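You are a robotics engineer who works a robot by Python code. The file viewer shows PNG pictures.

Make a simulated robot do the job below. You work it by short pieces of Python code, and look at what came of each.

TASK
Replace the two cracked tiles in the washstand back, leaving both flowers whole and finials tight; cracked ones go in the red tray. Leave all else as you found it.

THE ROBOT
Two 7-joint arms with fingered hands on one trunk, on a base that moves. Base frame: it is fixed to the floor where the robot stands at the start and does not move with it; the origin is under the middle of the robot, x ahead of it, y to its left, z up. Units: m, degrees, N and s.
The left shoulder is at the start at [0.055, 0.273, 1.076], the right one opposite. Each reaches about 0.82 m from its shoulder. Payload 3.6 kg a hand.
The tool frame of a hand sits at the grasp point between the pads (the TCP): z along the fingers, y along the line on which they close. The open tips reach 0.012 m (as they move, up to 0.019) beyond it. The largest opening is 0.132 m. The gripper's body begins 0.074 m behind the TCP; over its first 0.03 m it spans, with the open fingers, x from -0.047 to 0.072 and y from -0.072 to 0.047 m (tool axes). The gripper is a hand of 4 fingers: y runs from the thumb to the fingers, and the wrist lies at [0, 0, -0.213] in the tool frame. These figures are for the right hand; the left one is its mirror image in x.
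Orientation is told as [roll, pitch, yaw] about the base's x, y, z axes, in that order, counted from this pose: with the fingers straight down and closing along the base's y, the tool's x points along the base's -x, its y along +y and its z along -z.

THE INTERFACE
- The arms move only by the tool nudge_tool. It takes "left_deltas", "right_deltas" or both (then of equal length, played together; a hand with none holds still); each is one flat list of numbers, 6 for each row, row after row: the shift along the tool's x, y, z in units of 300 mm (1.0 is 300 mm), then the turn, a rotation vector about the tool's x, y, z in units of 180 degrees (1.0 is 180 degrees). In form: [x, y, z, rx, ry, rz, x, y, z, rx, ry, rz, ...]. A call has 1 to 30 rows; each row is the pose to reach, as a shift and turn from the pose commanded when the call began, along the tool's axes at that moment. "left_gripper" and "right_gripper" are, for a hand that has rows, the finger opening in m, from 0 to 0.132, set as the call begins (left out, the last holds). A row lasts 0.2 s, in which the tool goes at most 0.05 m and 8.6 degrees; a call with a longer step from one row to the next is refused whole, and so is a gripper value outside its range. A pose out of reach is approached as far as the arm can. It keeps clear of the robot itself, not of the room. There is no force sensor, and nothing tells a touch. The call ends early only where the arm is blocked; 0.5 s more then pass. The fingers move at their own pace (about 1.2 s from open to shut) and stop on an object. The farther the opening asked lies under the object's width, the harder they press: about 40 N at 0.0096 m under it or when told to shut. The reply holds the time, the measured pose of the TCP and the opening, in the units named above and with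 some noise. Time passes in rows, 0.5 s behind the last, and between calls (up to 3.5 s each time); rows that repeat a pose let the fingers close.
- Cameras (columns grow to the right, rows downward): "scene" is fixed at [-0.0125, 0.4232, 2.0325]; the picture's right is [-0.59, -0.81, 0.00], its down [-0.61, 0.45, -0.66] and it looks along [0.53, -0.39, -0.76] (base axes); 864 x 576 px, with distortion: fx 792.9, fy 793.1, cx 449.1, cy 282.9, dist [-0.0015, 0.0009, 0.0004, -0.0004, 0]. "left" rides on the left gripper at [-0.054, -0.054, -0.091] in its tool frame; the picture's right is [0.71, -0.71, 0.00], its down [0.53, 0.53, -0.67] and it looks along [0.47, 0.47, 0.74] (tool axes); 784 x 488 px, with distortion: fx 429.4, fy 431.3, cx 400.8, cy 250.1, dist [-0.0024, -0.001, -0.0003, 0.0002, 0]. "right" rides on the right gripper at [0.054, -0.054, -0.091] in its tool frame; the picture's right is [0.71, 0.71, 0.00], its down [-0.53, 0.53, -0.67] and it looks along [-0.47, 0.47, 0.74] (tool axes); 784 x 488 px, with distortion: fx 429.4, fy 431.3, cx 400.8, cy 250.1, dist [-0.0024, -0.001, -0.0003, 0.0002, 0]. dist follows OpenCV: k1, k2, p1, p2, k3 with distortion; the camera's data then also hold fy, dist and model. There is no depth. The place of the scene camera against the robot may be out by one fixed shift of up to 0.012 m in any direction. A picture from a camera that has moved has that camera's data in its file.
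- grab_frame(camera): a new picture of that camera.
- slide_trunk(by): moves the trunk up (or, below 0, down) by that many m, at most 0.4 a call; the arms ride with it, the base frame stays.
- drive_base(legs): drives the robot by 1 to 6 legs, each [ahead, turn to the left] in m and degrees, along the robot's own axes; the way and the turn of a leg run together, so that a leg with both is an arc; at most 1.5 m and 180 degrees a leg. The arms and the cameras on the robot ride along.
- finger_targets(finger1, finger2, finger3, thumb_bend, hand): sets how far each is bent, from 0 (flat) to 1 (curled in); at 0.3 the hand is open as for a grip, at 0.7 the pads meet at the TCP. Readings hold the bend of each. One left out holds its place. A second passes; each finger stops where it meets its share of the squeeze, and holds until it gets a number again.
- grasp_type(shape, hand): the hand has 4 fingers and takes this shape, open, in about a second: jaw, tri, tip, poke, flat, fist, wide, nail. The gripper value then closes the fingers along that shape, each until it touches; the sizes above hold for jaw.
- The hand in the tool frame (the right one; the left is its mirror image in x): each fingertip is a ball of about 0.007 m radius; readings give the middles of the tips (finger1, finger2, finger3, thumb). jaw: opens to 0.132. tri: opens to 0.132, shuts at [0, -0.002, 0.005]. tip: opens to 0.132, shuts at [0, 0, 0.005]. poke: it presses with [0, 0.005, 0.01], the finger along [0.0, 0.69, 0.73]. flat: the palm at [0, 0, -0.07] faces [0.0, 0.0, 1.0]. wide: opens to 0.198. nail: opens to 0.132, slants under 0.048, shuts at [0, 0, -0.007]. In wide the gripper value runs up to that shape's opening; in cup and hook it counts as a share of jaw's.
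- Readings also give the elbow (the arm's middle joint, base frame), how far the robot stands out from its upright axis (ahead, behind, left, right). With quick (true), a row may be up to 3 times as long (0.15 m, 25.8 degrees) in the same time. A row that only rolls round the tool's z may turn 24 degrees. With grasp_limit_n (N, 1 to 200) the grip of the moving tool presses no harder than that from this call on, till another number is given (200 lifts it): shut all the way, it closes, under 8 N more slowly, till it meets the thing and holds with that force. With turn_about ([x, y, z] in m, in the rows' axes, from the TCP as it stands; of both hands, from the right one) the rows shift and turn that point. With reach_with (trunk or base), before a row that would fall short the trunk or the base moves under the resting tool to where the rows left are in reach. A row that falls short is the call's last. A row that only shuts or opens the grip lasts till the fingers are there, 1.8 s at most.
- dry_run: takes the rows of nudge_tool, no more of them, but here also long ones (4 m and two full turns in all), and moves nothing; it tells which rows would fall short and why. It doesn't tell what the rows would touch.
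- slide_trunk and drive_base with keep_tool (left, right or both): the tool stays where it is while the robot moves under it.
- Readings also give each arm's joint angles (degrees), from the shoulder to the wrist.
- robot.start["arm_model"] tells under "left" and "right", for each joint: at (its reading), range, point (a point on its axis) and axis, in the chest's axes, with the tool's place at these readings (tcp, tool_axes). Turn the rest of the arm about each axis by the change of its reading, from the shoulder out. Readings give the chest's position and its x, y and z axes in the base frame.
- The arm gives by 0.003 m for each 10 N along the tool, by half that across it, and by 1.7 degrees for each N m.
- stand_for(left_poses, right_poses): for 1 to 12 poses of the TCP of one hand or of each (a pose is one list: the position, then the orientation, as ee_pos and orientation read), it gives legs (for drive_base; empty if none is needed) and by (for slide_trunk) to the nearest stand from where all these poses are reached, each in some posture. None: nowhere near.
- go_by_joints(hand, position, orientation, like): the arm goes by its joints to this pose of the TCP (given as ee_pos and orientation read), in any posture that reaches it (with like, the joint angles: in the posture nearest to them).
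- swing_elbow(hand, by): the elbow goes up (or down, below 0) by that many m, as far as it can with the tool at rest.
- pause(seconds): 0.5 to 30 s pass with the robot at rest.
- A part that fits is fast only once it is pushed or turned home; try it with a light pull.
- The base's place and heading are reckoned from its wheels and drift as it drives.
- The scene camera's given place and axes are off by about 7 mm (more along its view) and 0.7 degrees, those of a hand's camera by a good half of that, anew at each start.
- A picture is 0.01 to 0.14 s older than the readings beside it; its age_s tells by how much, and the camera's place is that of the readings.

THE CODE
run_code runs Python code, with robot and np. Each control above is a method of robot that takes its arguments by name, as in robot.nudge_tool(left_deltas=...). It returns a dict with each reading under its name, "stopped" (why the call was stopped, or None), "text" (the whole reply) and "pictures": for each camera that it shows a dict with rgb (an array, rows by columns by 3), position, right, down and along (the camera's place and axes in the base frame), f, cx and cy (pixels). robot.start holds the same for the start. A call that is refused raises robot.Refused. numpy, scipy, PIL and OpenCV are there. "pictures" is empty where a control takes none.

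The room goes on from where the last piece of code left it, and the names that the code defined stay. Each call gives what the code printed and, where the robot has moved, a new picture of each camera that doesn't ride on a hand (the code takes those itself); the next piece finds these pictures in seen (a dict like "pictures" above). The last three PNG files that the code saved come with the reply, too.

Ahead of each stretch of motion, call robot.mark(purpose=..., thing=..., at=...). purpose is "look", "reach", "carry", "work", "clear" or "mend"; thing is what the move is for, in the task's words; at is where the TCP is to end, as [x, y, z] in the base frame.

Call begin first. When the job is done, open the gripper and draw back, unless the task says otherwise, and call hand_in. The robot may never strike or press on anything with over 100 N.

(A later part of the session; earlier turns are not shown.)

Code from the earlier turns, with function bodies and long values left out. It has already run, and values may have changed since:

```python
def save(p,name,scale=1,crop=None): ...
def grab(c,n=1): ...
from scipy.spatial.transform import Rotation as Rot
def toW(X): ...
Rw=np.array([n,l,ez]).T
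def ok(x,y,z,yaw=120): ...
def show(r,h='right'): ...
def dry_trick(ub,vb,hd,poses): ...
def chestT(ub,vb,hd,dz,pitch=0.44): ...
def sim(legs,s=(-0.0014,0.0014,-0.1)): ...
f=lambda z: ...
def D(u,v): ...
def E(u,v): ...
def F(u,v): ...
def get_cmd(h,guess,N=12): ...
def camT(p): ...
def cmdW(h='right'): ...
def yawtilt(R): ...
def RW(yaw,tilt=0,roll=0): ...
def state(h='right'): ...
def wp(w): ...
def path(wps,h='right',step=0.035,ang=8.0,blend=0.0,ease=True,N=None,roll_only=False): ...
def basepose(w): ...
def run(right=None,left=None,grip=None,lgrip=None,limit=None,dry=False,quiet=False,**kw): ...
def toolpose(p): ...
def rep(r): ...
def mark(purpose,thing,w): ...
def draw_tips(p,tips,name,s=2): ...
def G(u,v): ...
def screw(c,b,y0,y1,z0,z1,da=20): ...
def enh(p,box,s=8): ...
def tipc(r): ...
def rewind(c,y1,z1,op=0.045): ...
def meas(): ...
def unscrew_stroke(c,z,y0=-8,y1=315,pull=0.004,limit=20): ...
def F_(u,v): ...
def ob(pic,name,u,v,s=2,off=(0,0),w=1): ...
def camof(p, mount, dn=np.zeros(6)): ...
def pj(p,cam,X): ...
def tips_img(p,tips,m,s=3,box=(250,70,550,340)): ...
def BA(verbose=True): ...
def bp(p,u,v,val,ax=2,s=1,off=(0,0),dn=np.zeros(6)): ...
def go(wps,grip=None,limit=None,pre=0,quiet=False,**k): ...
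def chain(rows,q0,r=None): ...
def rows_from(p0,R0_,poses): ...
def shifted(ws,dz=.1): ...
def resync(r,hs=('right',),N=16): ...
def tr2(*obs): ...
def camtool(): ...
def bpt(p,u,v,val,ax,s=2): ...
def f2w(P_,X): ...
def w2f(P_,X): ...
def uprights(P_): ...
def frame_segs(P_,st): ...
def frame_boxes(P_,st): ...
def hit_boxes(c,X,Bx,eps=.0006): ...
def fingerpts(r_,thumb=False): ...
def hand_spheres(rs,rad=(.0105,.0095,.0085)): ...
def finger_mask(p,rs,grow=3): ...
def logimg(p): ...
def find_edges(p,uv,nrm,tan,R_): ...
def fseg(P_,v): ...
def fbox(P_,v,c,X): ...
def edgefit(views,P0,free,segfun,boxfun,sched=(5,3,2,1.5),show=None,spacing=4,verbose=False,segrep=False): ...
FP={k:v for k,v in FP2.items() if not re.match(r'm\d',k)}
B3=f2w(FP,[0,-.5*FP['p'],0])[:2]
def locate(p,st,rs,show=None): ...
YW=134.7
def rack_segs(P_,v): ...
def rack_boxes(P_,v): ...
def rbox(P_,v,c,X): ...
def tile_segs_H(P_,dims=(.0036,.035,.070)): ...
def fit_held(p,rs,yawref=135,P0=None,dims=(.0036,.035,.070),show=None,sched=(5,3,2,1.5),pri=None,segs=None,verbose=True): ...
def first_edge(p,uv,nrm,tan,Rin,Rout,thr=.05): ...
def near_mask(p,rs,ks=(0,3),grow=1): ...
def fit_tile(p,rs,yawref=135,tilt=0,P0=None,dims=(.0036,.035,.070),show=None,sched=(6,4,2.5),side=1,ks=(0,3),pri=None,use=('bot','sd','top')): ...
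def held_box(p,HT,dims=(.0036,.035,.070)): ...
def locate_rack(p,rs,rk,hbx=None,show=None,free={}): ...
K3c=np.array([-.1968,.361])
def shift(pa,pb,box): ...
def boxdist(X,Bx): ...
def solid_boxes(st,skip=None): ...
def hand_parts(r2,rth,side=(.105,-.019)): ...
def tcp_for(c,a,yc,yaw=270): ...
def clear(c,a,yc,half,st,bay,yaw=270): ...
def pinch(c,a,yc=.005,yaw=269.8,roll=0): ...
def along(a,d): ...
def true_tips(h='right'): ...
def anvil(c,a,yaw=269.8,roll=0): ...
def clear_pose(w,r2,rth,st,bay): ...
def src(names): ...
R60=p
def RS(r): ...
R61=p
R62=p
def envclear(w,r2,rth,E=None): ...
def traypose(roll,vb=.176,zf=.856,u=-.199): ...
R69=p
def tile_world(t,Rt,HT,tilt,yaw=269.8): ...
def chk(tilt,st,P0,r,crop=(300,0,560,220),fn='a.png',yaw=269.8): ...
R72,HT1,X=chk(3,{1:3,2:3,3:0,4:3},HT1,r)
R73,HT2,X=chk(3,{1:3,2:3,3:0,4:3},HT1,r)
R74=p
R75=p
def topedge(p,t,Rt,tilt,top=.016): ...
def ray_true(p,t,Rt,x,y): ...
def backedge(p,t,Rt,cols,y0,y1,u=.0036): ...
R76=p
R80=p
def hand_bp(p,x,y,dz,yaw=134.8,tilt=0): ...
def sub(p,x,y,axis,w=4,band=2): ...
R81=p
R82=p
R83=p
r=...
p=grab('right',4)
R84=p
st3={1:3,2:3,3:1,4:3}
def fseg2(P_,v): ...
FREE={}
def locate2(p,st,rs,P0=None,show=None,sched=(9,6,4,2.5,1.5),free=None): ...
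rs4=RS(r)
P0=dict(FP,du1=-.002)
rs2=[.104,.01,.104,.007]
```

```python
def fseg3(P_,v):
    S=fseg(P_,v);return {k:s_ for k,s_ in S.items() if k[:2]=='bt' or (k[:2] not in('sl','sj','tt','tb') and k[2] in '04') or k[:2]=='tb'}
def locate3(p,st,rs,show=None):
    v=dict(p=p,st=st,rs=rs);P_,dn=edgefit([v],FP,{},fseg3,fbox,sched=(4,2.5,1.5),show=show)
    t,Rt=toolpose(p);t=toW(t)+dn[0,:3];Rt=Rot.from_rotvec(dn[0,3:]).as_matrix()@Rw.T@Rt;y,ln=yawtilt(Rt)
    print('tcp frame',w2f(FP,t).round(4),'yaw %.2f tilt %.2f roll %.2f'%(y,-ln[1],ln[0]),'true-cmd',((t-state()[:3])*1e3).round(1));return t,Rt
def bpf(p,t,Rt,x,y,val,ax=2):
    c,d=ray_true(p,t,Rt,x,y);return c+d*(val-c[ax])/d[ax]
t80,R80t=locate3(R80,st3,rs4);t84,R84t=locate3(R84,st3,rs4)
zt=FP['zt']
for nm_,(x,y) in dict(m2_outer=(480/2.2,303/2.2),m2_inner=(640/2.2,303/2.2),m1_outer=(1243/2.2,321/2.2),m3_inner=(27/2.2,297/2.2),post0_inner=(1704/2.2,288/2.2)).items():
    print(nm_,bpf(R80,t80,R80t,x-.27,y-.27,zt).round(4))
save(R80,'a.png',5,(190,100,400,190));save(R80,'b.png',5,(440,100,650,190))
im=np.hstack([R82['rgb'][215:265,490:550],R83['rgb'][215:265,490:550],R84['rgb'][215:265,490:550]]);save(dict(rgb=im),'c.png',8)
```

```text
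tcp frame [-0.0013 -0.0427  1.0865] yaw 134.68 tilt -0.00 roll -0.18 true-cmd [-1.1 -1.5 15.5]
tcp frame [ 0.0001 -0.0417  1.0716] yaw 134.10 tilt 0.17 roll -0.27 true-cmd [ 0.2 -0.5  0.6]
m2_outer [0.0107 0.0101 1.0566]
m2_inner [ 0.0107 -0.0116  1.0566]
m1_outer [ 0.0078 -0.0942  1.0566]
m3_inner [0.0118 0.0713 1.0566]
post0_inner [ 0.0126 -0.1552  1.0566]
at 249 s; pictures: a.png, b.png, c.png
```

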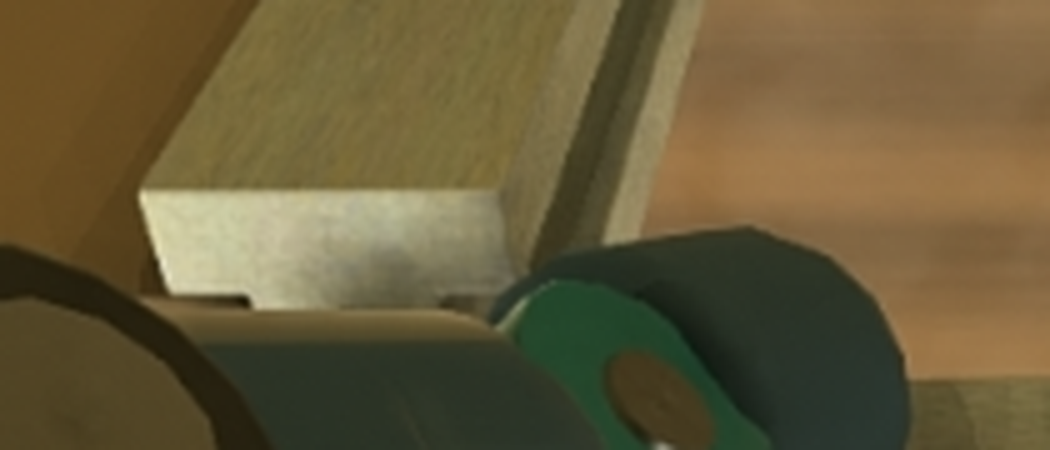

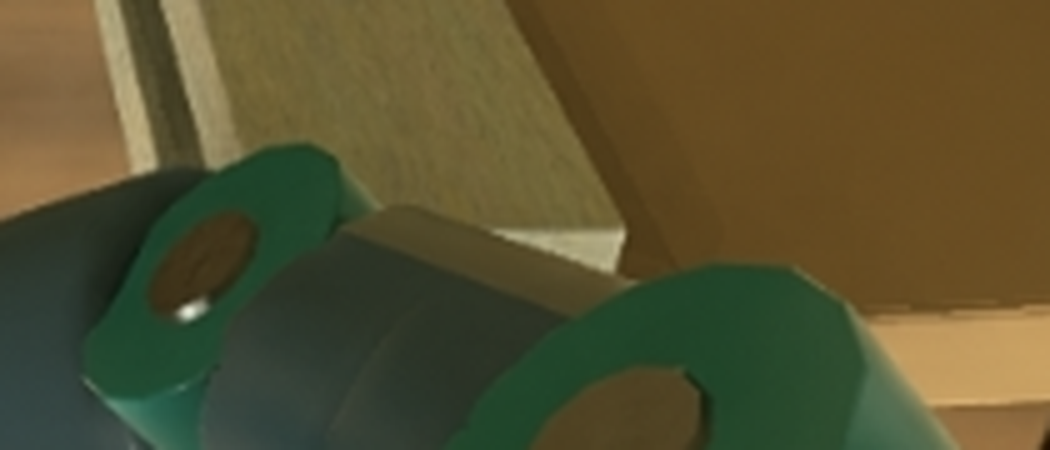

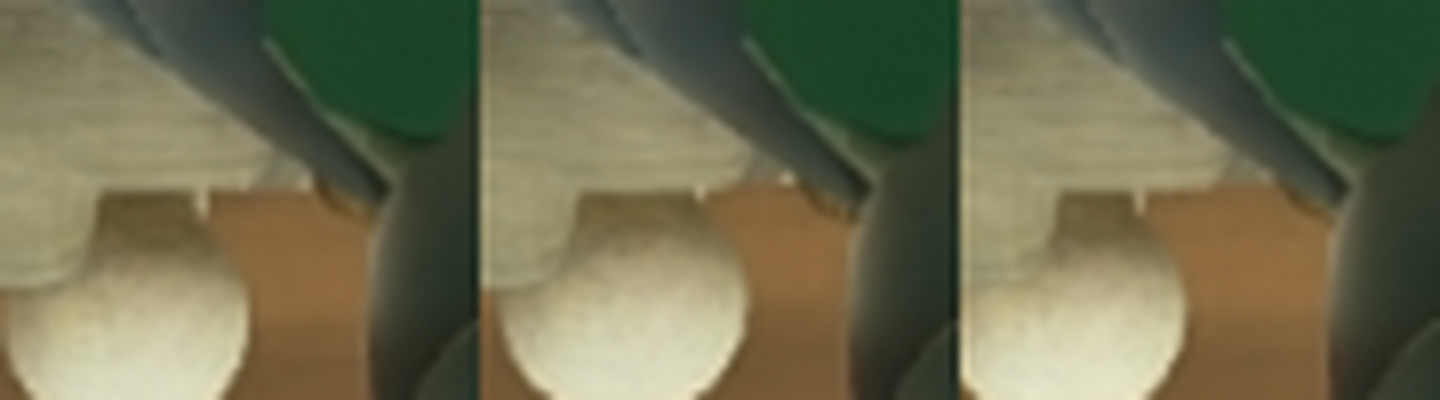

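```python
for p_ in (R82,R83,R84):
    t_,R_=locate3(p_,st3,rs4);q_=sub(p_,526,238.5,0,w=3,band=1);print(q_,bpf(p_,t_,R_,*q_,zt).round(4))
mark('mend','slip of bay 3',(B3[0],B3[1],1.076))
w=wp((-.0055,-.0350,1.0762,131.5,0,0))
r=run([wp((-.0029,-.035,1.0755,134.1,0,0)),w,w])
p=grab('right',4);save(p,'a.png',5,(260,130,560,330));R85=p
t,Rt=locate3(p,st3,rs4)
```

```text
tcp frame [ 0.0016 -0.0418  1.0715] yaw 133.20 tilt 0.37 roll -0.32 true-cmd [ 1.8 -0.6  0.5]
(526, np.float32(238.40094)) [-0.0143 -0.0826  1.0566]
tcp frame [-0.0002 -0.0402  1.0718] yaw 133.21 tilt 0.19 roll -0.28 true-cmd [-0.   1.   0.8]
(526, np.float32(237.46895)) [-0.016  -0.081   1.0566]
tcp frame [ 0.0001 -0.0417  1.0716] yaw 134.10 tilt 0.17 roll -0.27 true-cmd [ 0.2 -0.5  0.6]
(526, np.float32(237.48969)) [-0.0149 -0.0827  1.0566]
t=249.8 cmd [ -0.0055  -0.035    1.0762 131.5     -0.       0.    ] 
   err mm [ 0.59 -0.29 -1.15] deg [-0.03 -0.04  0.06] open 0.0266 q [65.7, 80.7, -79.1, 95.6, -86.5, 71.4, 1.6]
   tips [[0.0178, -0.0001, 0.0042], [-0.0007, 0.0162, 0.0051], [-0.0177, 0.0003, 0.0043], [-0.0002, -0.0179, 0.0037]] [0.63, 0.64, 0.64, 0.62]
tcp frame [-0.0021 -0.0422  1.0753] yaw 131.43 tilt -0.03 roll 0.03 true-cmd [ 0.6 -1.  -0.9]
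at 250 s; pictures: scene, a.png
```

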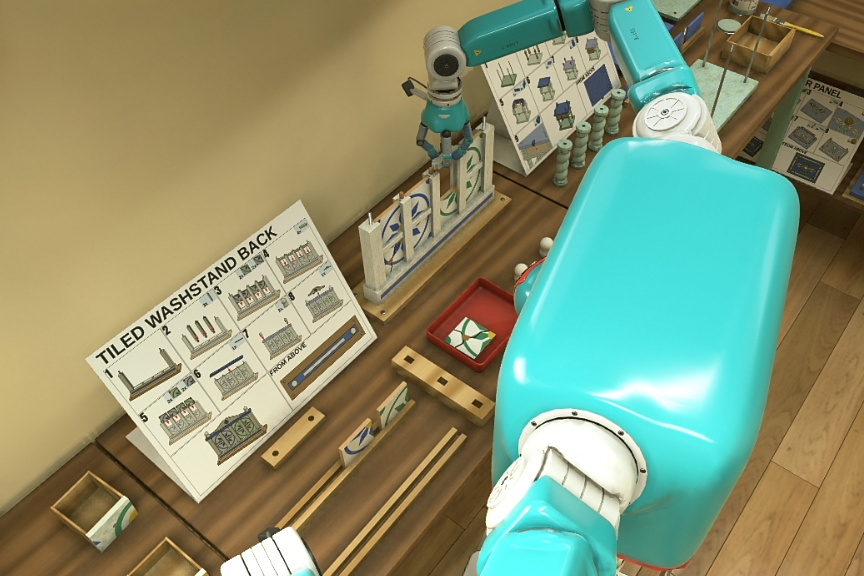

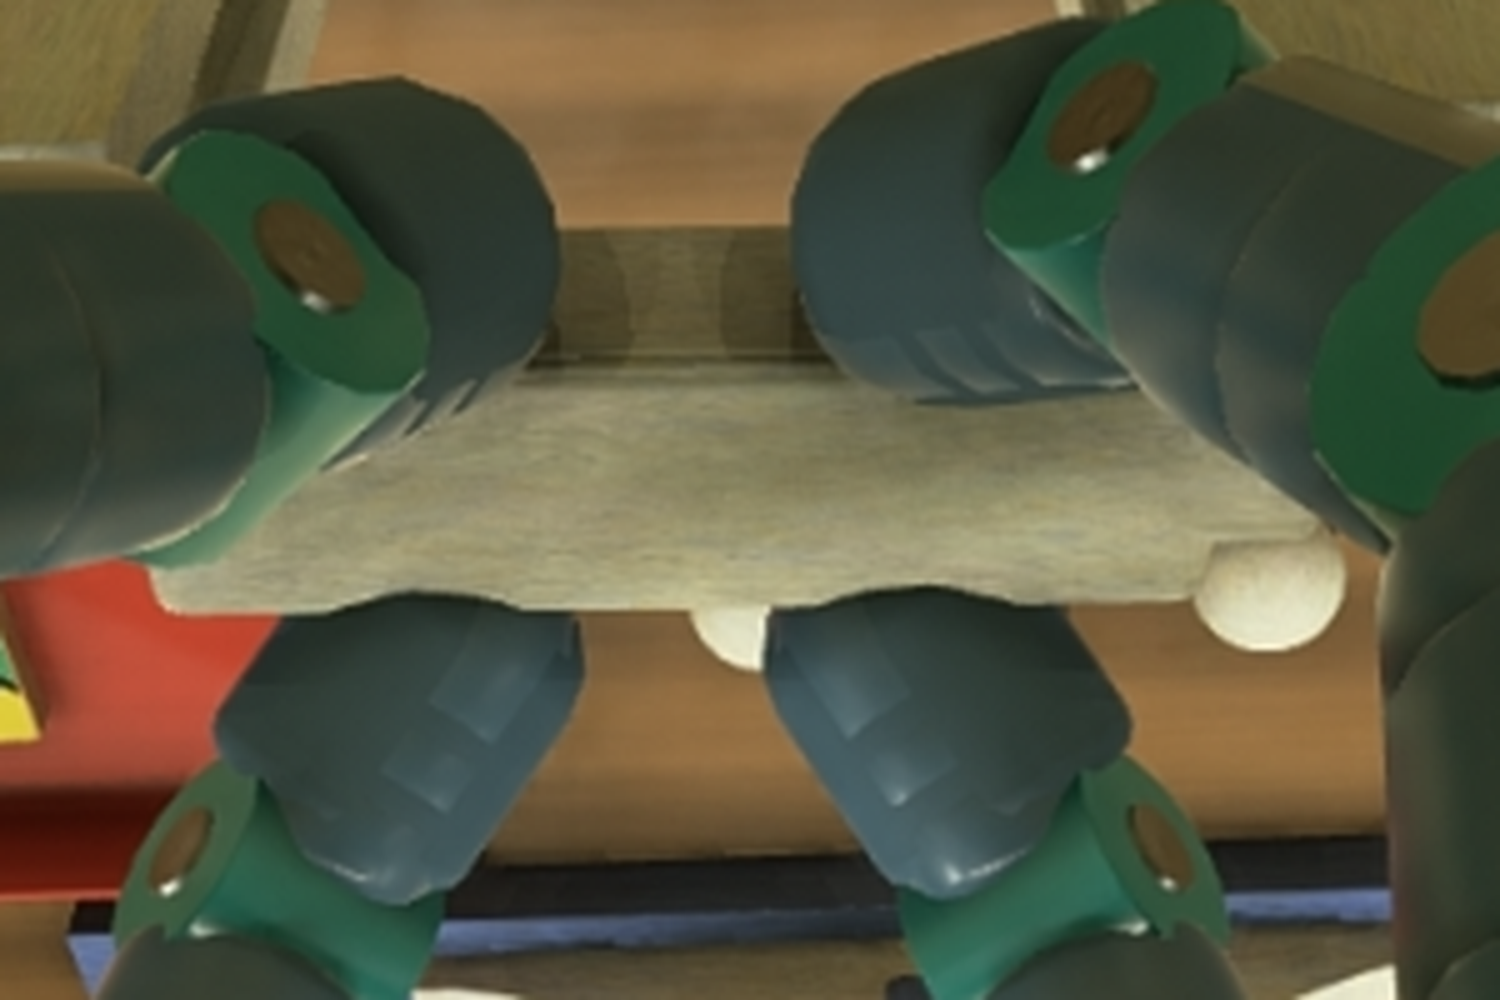

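```python
p=R85
save(p,'a.png',8,(240,120,330,180));save(p,'b.png',8,(520,120,610,180))
for x,y in ((262,159),(272,159),(556,151),(562,151)):
    q_=sub(p,x,y,0,w=2,band=2);print(q_,bpf(p,t,Rt,*q_,zt).round(4))
def slip_pts(p,t,Rt):
    ztop=t[2]-.0025
    for nm_,q_ in dict(farL=sub(p,302,252.5,0,w=3),farM=sub(p,382,252,0,w=3),farR=sub(p,480,250.5,0,w=3),endL=sub(p,290,246,1,band=1),tongR=sub(p,523,232,1,band=1)).items(): print(nm_,np.round(q_,1),bpf(p,t,Rt,*q_,ztop).round(4))
slip_pts(p,t,Rt)
```

```text
(262, np.float32(158.71017)) [ 0.0112 -0.0056  1.0566]
(272, np.float32(158.66632)) [ 0.0111 -0.0084  1.0566]
(556, np.float32(150.27458)) [ 0.0092 -0.0875  1.0566]
(562, np.float32(150.07126)) [ 0.0092 -0.0891  1.0566]
farL [302.  252.5] [-0.0101 -0.0152  1.0728]
farM [382.  251.5] [-0.011  -0.038   1.0728]
farR [480.  250.1] [-0.0121 -0.0658  1.0728]
endL [289.6 246. ] [-0.0075 -0.0123  1.0728]
tongR [522.3 232. ] [-0.006  -0.0769  1.0728]
at 250 s; pictures: a.png, b.png
```

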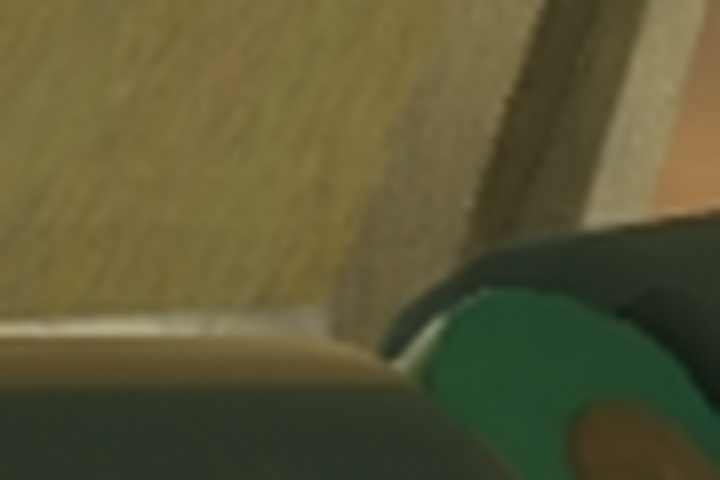

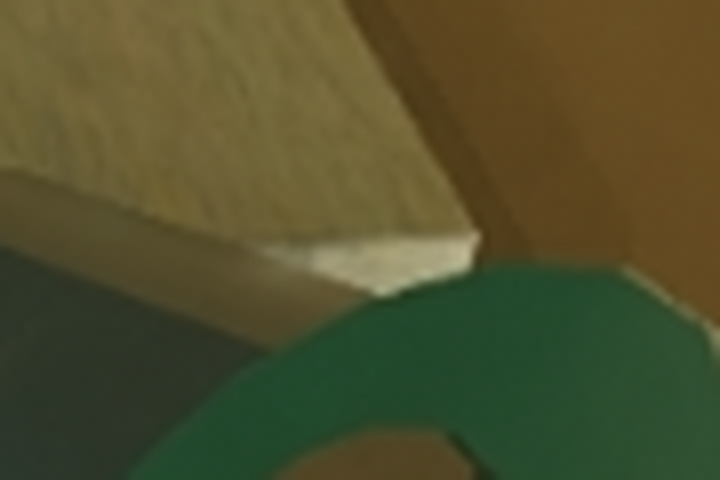

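```python
print(bpf(p,t,Rt,281.2-.44,158.3,zt).round(4),bpf(p,t,Rt,580-.44,149.2,zt).round(4))
```

```text
[ 0.0111 -0.0109  1.0566] [ 0.0092 -0.0939  1.0566]
at 250 s; pictures: none, as the robot has not moved
```

```python
mark('work','slip of bay 3',(B3[0],B3[1],1.0))
r=run([wp((-.0047,-.0348,z_,132.2,0,0)) for z_ in (1.0755,1.0745,1.073,1.0715,1.0698)])
p=grab('right',4);save(p,'a.png',5,(260,130,560,330));R86=p
t,Rt=locate3(p,st3,rs4)
```

```text
t=251.3 cmd [ -0.0047  -0.0348   1.0698 132.2     -0.       0.    ] 
   err mm [ 0.43  0.15 -1.23] deg [-0.13  0.03  0.16] open 0.0266 q [65.1, 80.1, -79.3, 95.3, -86.9, 70.8, 1.1]
   tips [[0.0178, -0.0001, 0.0042], [-0.0007, 0.0162, 0.0051], [-0.0177, 0.0003, 0.0043], [-0.0002, -0.0179, 0.0037]] [0.63, 0.64, 0.64, 0.62]
tcp frame [-0.0022 -0.0416  1.0689] yaw 131.98 tilt -0.01 roll 0.08 true-cmd [-0.2 -0.6 -0.9]
at 251 s; pictures: scene, a.png
```

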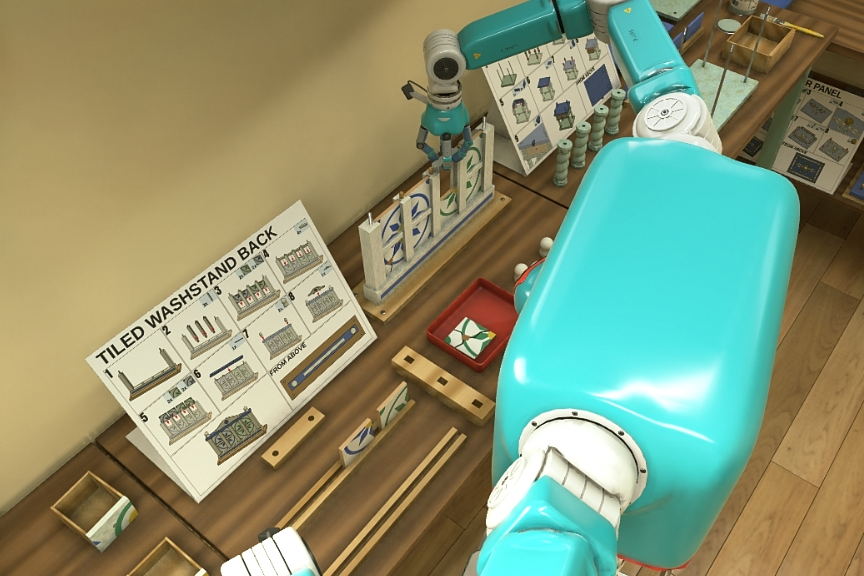

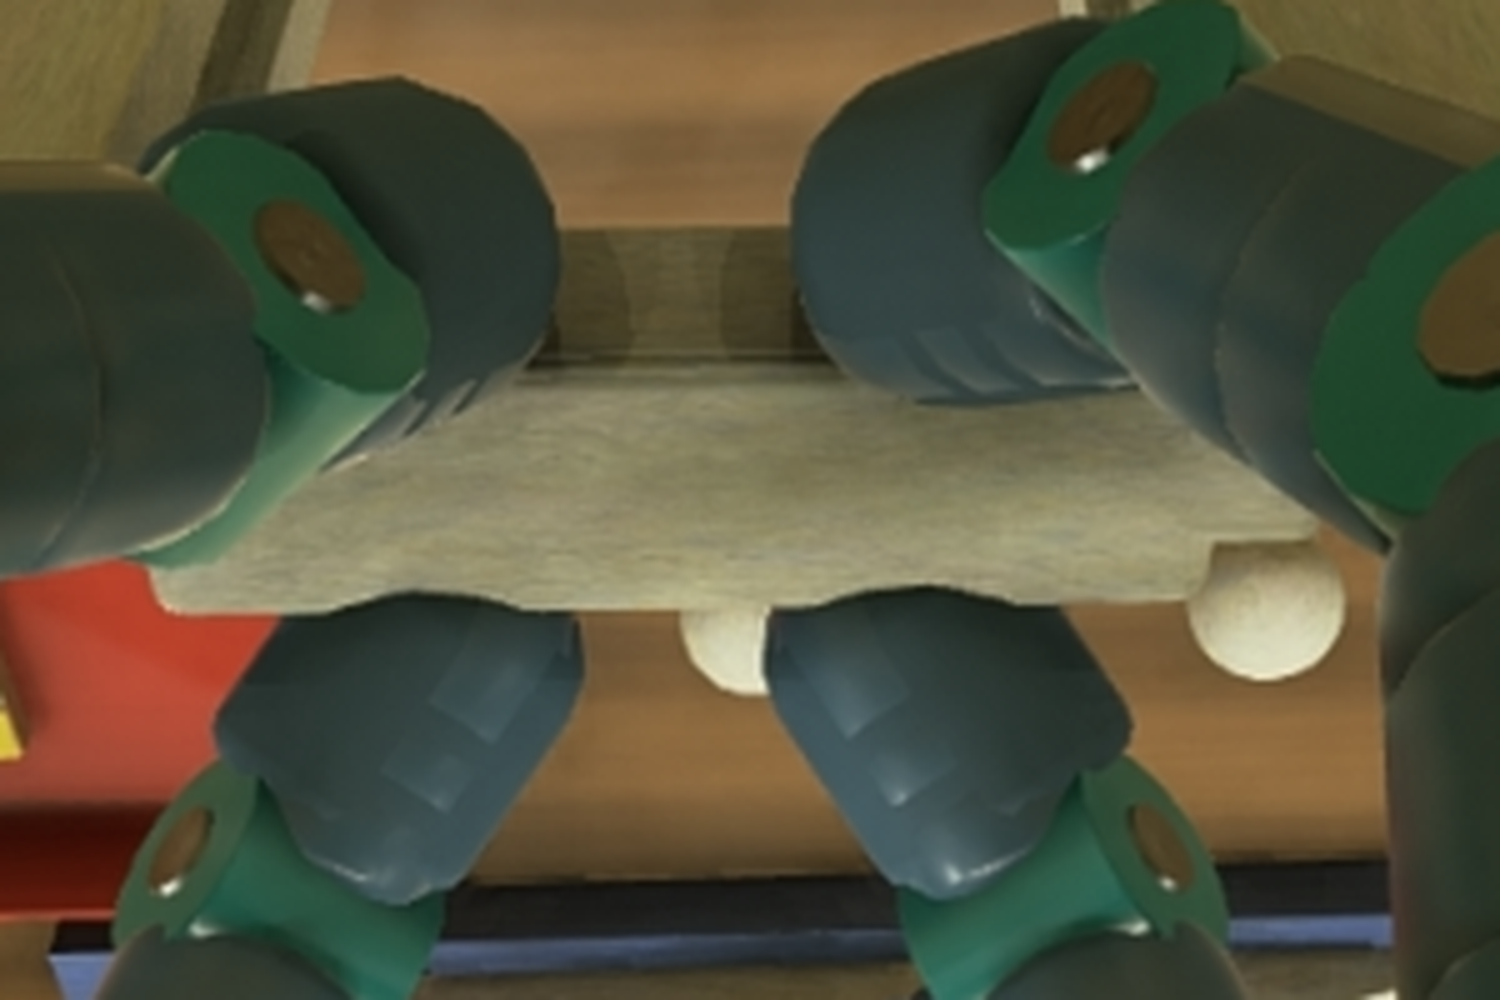

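```python
wps=[(-.0045,-.0348,1.062,132.3,0,0),(-.0016,-.0348,1.05,133.8,0,0),(-.0018,-.0348,1.03,133.8,0,0),(-.0020,-.0348,1.004,133.8,0,0)]
r=go(wps,step=.007)
p=grab('right',4);save(p,'a.png',1.5);R87=p
t,Rt=locate3(p,st3,rs4)
```

```text
t=254.0 cmd [ -0.002   -0.0348   1.004  133.8     -0.       0.    ] 
   err mm [-0.9  -0.69 -1.79] deg [-0.08 -0.23  0.11] open 0.0266 q [59.7, 73.9, -82.1, 89.1, -90.5, 63.6, -1.4]
   tips [[0.0176, -0.0002, 0.0041], [-0.0007, 0.0162, 0.0051], [-0.0177, 0.0003, 0.0043], [-0.0002, -0.0179, 0.0037]] [0.63, 0.64, 0.64, 0.62]
tcp frame [ 0.0007 -0.0414  1.0023] yaw 133.75 tilt -0.21 roll 0.13 true-cmd [-0.  -0.3 -1.7]
at 254 s; pictures: scene, a.png
```

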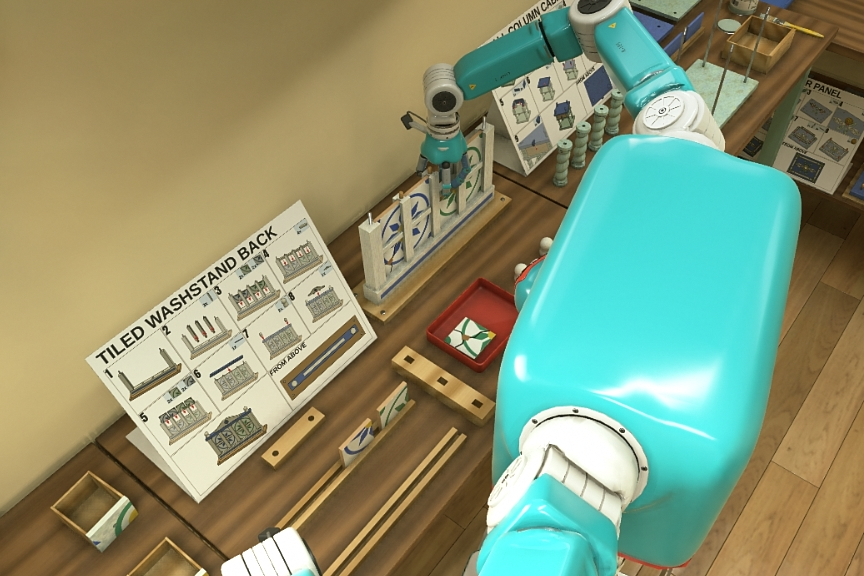

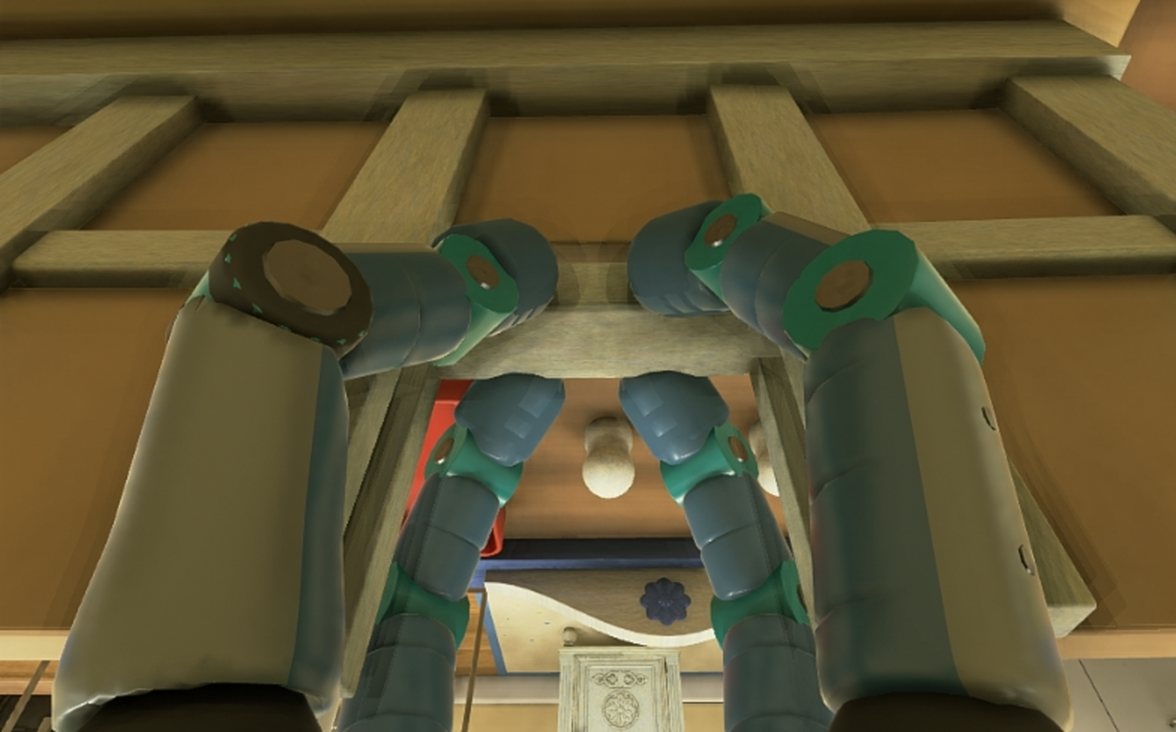

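```python
for z_ in (.9975,.9935,.9895):
    r=run(path([(-.002,-.0348,z_,133.8,0,0)],step=.004),quiet=True)
    p=grab('right',3);t,Rt=locate3(p,st3,rs4)
    if t[2]-z_>-.0003: break
save(p,'a.png',1.5);R88=p
```

```text
tcp frame [ 0.0012 -0.0417  0.9966] yaw 133.71 tilt -0.29 roll 0.18 true-cmd [ 0.5 -0.7 -0.9]
tcp frame [ 0.     -0.041   0.9928] yaw 133.78 tilt -0.27 roll -0.01 true-cmd [-0.7 -0.  -0.7]
tcp frame [ 0.0001 -0.0414  0.989 ] yaw 133.78 tilt -0.18 roll 0.04 true-cmd [-0.7 -0.4 -0.5]
at 256 s; pictures: scene, a.png
```

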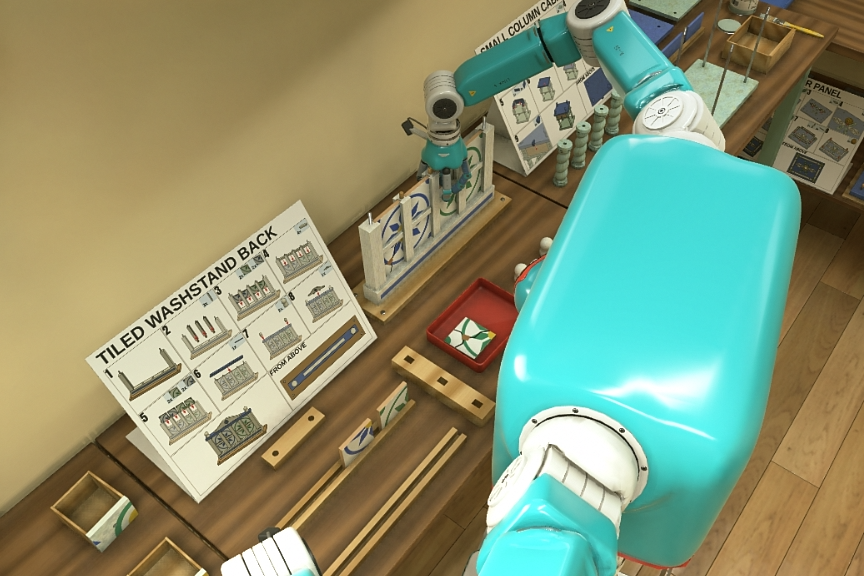

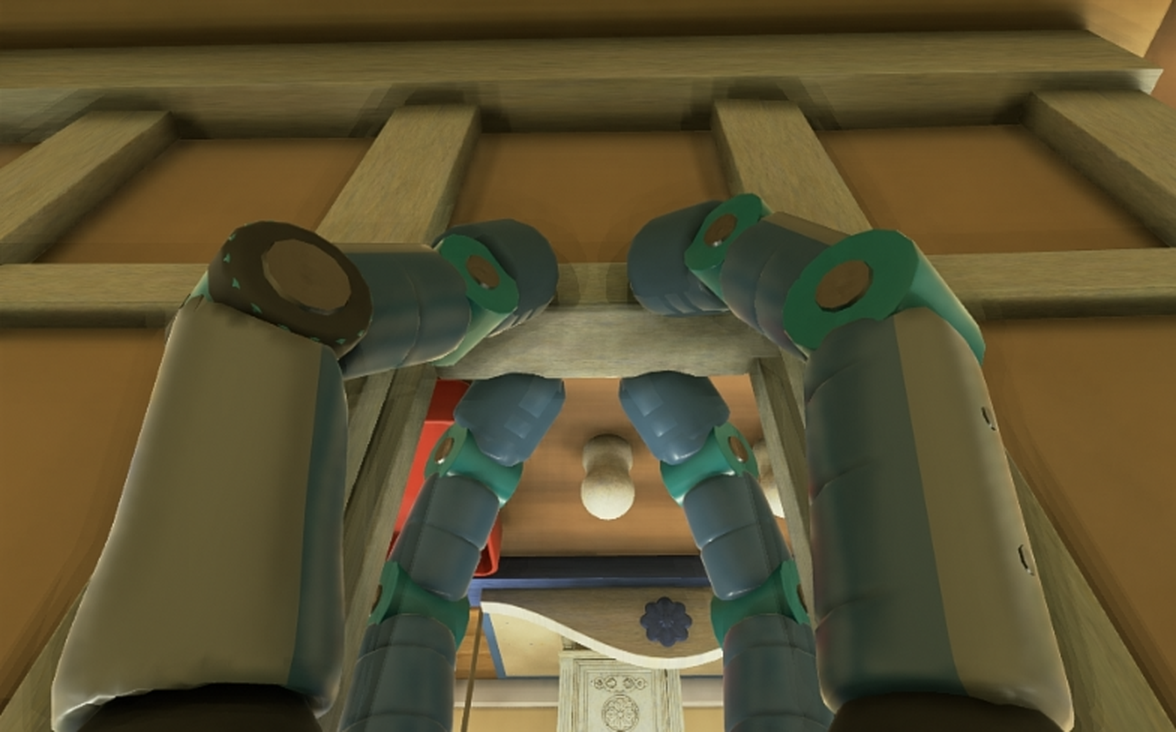

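```python
r=run([wp((-.002,-.0348,.9872,133.8,0,0))]*2)
p=grab('right',3);t,Rt=locate3(p,st3,rs4)
mark('clear','slip of bay 3',(B3[0],B3[1],1.10))
r=run([state()],grip=.042)
p=grab('right',3);t,Rt=locate3(p,{1:3,2:3,3:2,4:3},RS(r));save(p,'a.png',1.5);R89=p
```

```text
t=257.4 cmd [ -0.002   -0.0348   0.9872 133.8     -0.       0.    ] 
   err mm [-0.4  -1.   -0.91] deg [-0.05 -0.22  0.03] open 0.0269 q [58.4, 72.5, -82.5, 87.5, -91.3, 62.1, -1.7]
   tips [[0.0176, -0.0002, 0.0041], [-0.0007, 0.0162, 0.0051], [-0.0177, 0.0003, 0.0043], [-0.0002, -0.0179, 0.0037]] [0.63, 0.64, 0.64, 0.62]
tcp frame [ 0.0005 -0.0417  0.9869] yaw 133.77 tilt -0.23 roll 0.03 true-cmd [-0.3 -0.6 -0.3]
t=258.5 cmd [ -0.002   -0.0348   0.9872 133.8     -0.       0.    ] 
   err mm [-0.4  -0.9  -1.31] deg [-0.03 -0.22  0.1 ] open 0.0444 q [58.3, 72.5, -82.5, 87.5, -91.2, 62.0, -1.7]
   tips [[0.0281, -0.001, 0.0055], [-0.0001, 0.0276, 0.0048], [-0.0286, -0.0004, 0.0052], [0.0002, -0.0277, 0.0048]] [0.57, 0.57, 0.57, 0.56]
tcp frame [ 0.0004 -0.0417  0.9864] yaw 133.77 tilt -0.22 roll 0.10 true-cmd [-0.3 -0.7 -0.8]
at 259 s; pictures: scene, a.png
```

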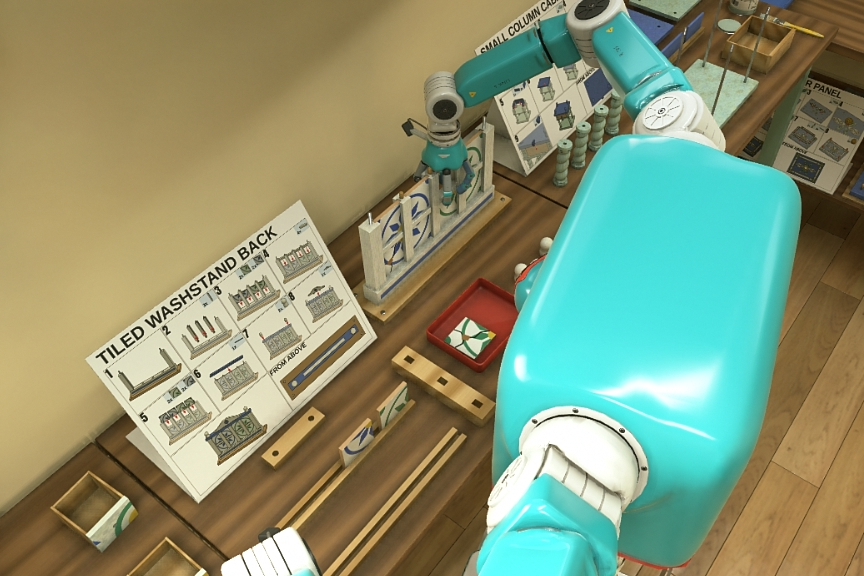

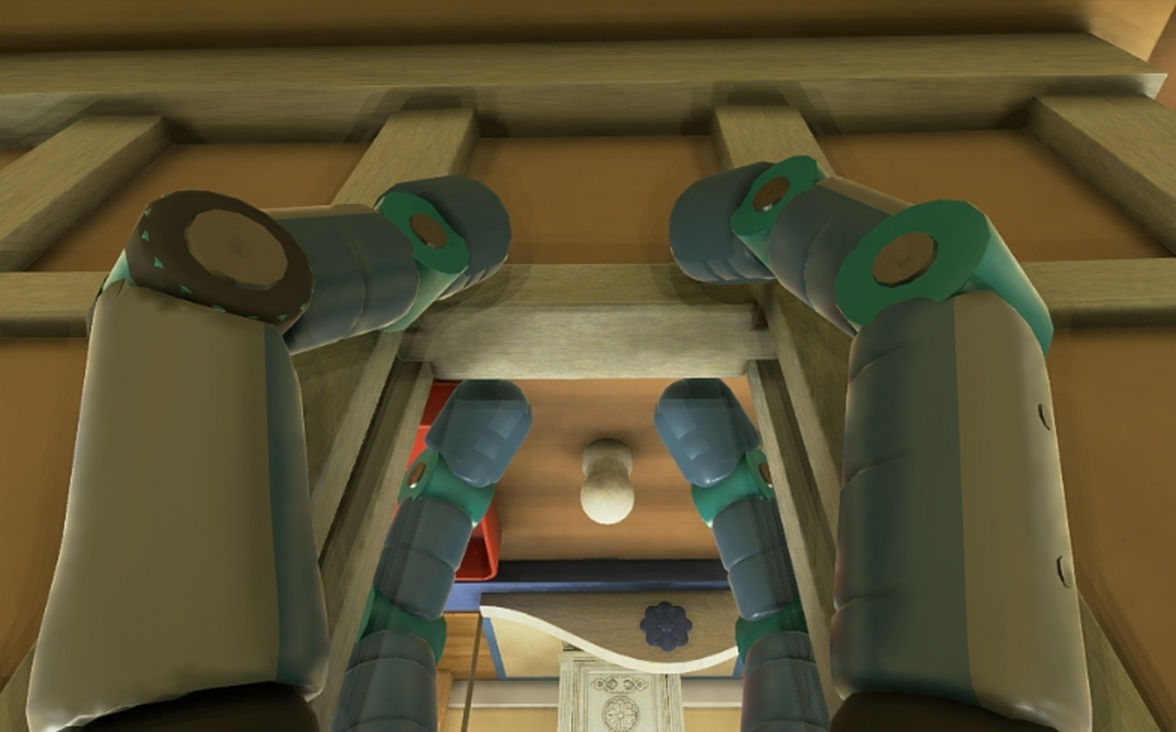

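```python
r=go([(-.002,-.0348,1.115,134.7,0,0)],step=.025)
p=grab('right',4);save(p,'a.png',2.2,(0,0,784,260));R90=p
t,Rt=locate3(p,{1:3,2:3,3:2,4:3},RS(r))
```

```text
t=260.4 cmd [ -0.002   -0.0348   1.115  134.7     -0.       0.    ] 
   err mm [ 0.6  -2.94  0.14] deg [ 0.04 -0.03  0.09] open 0.0449 q [68.0, 82.3, -76.4, 95.9, -84.4, 76.1, -2.5]
   tips [[0.0281, -0.001, 0.0055], [-0.0001, 0.0276, 0.0048], [-0.0286, -0.0004, 0.0052], [0.0002, -0.0277, 0.0048]] [0.57, 0.57, 0.57, 0.56]
tcp frame [ 0.0006 -0.0439  1.1152] yaw 134.67 tilt -0.08 roll 0.15 true-cmd [-0.2 -2.9  0.2]
at 260 s; pictures: scene, a.png
```

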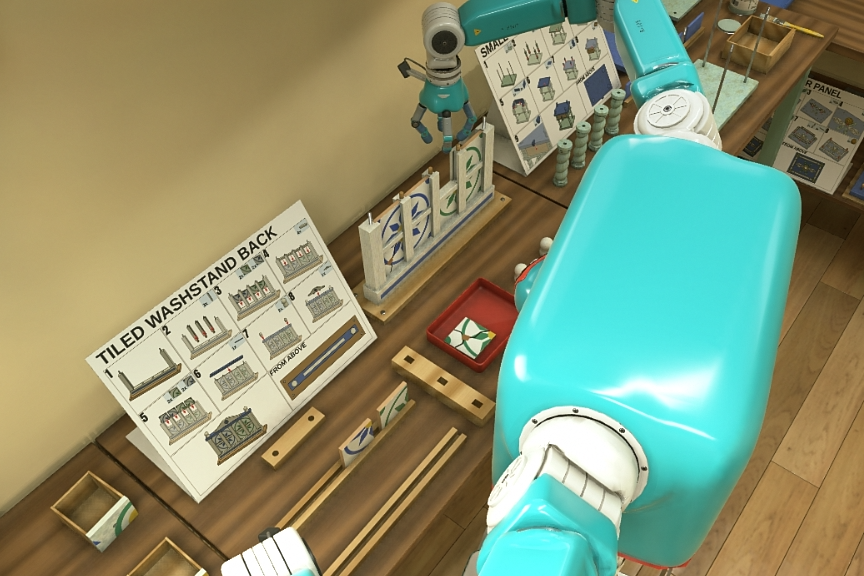

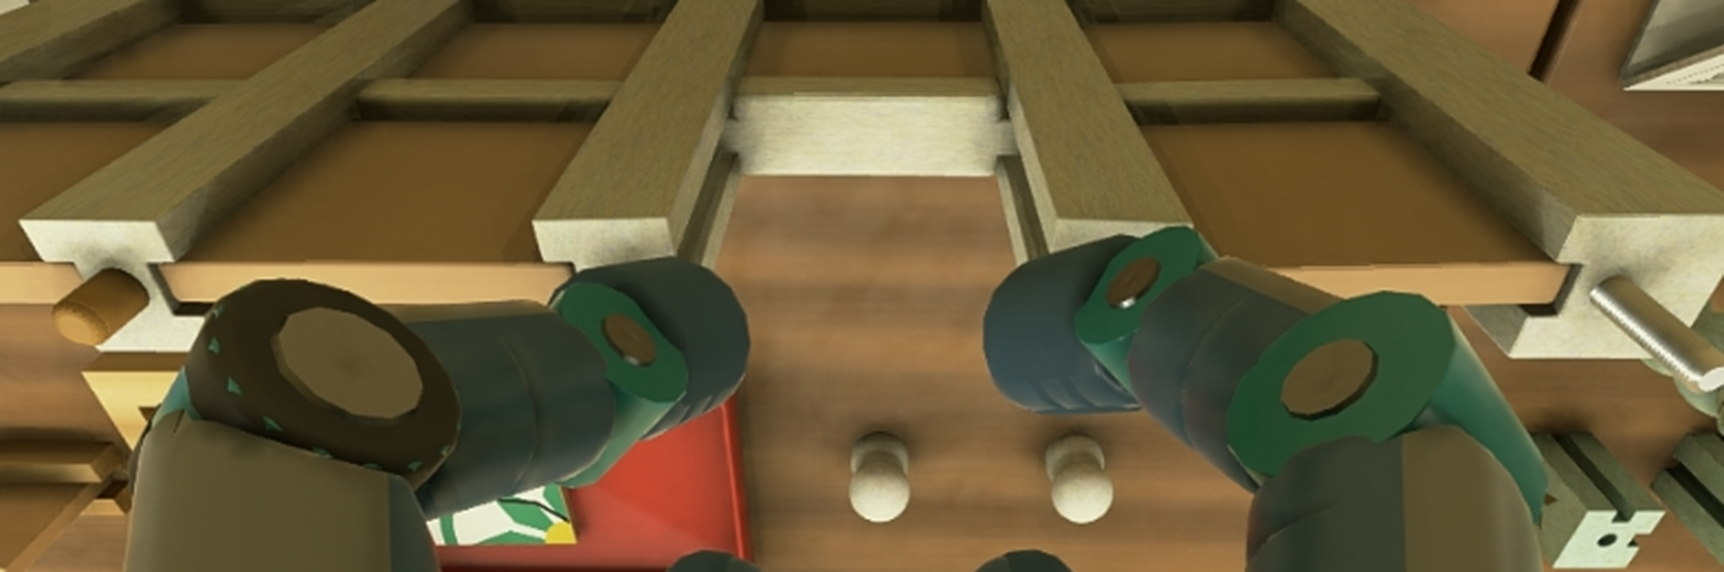

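```python
def pjf(p,t,Rt,Xf):
    c,M=camtool();return pj(p,(t+Rt@c,Rt@M),f2w(FP,np.atleast_2d(Xf)))
def tops(p,t,Rt,rs,idx=(0,1,2,3,4),side=1,w=13):
    mask=finger_mask(p,rs);g=p['rgb'].astype(float).sum(2);out={}
    for i in idx:
        a,b,d=uprights(FP)[i];us=[]
        for vv in np.linspace(a+.003,b-.003,7):
            x,y=pjf(p,t,Rt,[side*d,vv,zt])[0];x=int(round(x));y=int(round(y))
            if not(3<x<780 and w<y<480) or mask[y+2,x]: continue
            dd=np.diff(g[y-w:y+w,x-1:x+2].mean(1));dd[np.array([mask[k,x] for k in range(y-w+1,y+w)])>0]=0;j=int(np.clip(np.argmax(dd),1,len(dd)-2))
            us.append(bpf(p,t,Rt,x,y-w+j+.5+.5*(dd[j-1]-dd[j+1])/(dd[j-1]-2*dd[j]+dd[j+1]),zt)[0]-side*d)
        if not us: continue
        du=float(np.median(us));vs={}
        for nm_,vv,sg in(('a',a,-1),('b',b,1)):
            x,y=pjf(p,t,Rt,[side*(d-.002)+du,vv,zt])[0];x=int(round(x));y=int(round(y))
            if not(9<x<775) or mask[y,x]: continue
            dd=sg*np.diff(g[y-1:y+2,x-7:x+8].mean(0));j=int(np.clip(np.argmax(dd),1,len(dd)-2))
            vs[nm_]=round(1e3*float(bpf(p,t,Rt,x-7+j+.5+.5*(dd[j-1]-dd[j+1])/(dd[j-1]-2*dd[j]+dd[j+1]),y,zt)[1]-vv),1)
        out[i]=(round(du*1e3,1),len(us),vs)
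    print('tops (du mm, n, dv of edges):',out);return out
_=tops(R90,t,Rt,RS(r));_=tops(R80,t80,R80t,rs4)
```

```text
tops (du mm, n, dv of edges): {0: (-0.3, 5, {'b': -0.0}), 1: (0.1, 4, {'b': 1.0}), 2: (0.2, 3, {'a': -0.2}), 3: (0.2, 7, {'a': -1.1})}
tops (du mm, n, dv of edges): {1: (1.5, 3, {'a': 1.6})}
at 260 s; pictures: none, as the robot has not moved
```

```python
save(R90,'a.png',6,(230,80,340,130));save(R90,'b.png',6,(450,80,560,130))
p=R90
for x,y in ((243,102),(304,102),(479.5,102),(10,102),(71,103),(716,100)):
    q_=sub(p,x,y,1,w=4,band=0);print(np.round(q_,1),bpf(p,t,Rt,*q_,zt).round(4))
print(uprights(FP))
```

```text
[241.7 102. ] [0.011  0.0104 1.0566]
[303.3 102. ] [ 0.011  -0.0112  1.0566]
[479.7 102. ] [ 0.011  -0.0731  1.0566]
[  8.8 102. ] [0.0111 0.0929 1.0566]
[ 71.1 103. ] [0.0107 0.0709 1.0566]
[715.5 100. ] [ 0.0118 -0.1552  1.0566]
[(np.float64(-0.1842488367169992), np.float64(-0.15538547217402668), np.float64(0.012700288521588905)), (np.float64(-0.09405216739866089), np.float64(-0.07213796537036514), np.float64(0.011759064200316494)), (np.float64(-0.010957101014147872), np.float64(0.010957101014147872), np.float64(0.011759064200316494)), (np.float64(0.07213796537036514), np.float64(0.09405216739866089), np.float64(0.011759064200316494)), (np.float64(0.15538547217402668), np.float64(0.1842488367169992), np.float64(0.012700288521588905))]
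at 260 s; pictures: a.png, b.png
```

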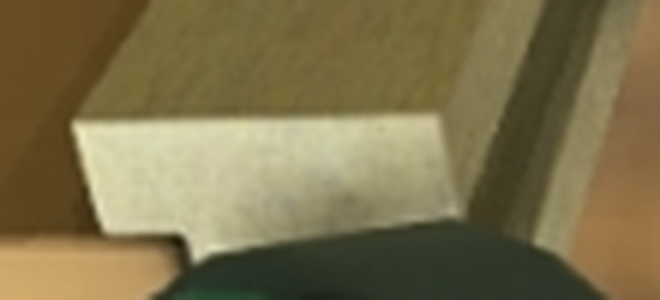

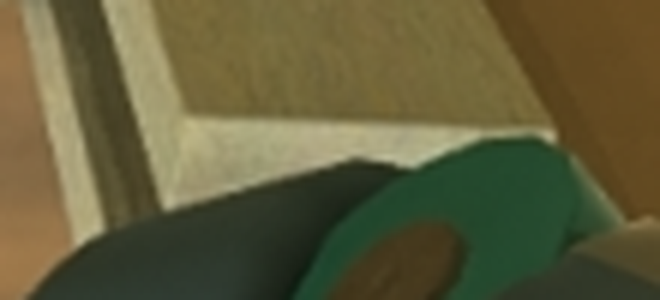

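```python
print(K3c,YW)
mark('reach','upper green tile',(K3c[0],K3c[1],.9085))
r=go([(-.11,.13,1.125,YW,0,0),(K3c[0],.345,1.02,YW,0,0),(K3c[0],K3c[1],.955,YW,0,0)],blend=[.08,.04],step=.035,grip=.036)
p=grab('right',3);save(p,'a.png',1.5);R91=p
t,Rt,P_=locate_rack(p,RS(r),dict(g=0,b=1),hbx=([-.202,.324,.86],[-.191,.398,.925]))
```

```text
[-0.1968  0.361 ] 134.7
t=264.0 cmd [ -0.1968   0.361    0.955  134.7     -0.       0.    ] 
   err mm [ 1.24 -0.61 -1.68] deg [ 0.   -0.09 -0.  ] open 0.0356 q [69.8, 18.7, -89.1, 91.4, -110.0, 73.6, 59.5]
   tips [[0.025, 0.0004, 0.0054], [-0.0001, 0.0241, 0.0046], [-0.024, -0.0001, 0.0048], [-0.0002, -0.0248, 0.0054]] [0.59, 0.59, 0.59, 0.59]
{}
  dn [-1.23 -2.29  0.26] [ 0.08 -0.05  0.03] 274 med|e| 0.19
true tcp [-0.1968  0.3581  0.9536] yaw 134.73 tilt -0.05 roll 0.07 true-cmd mm [ 0.01 -2.9  -1.42]
at 264 s; pictures: scene, a.png
```

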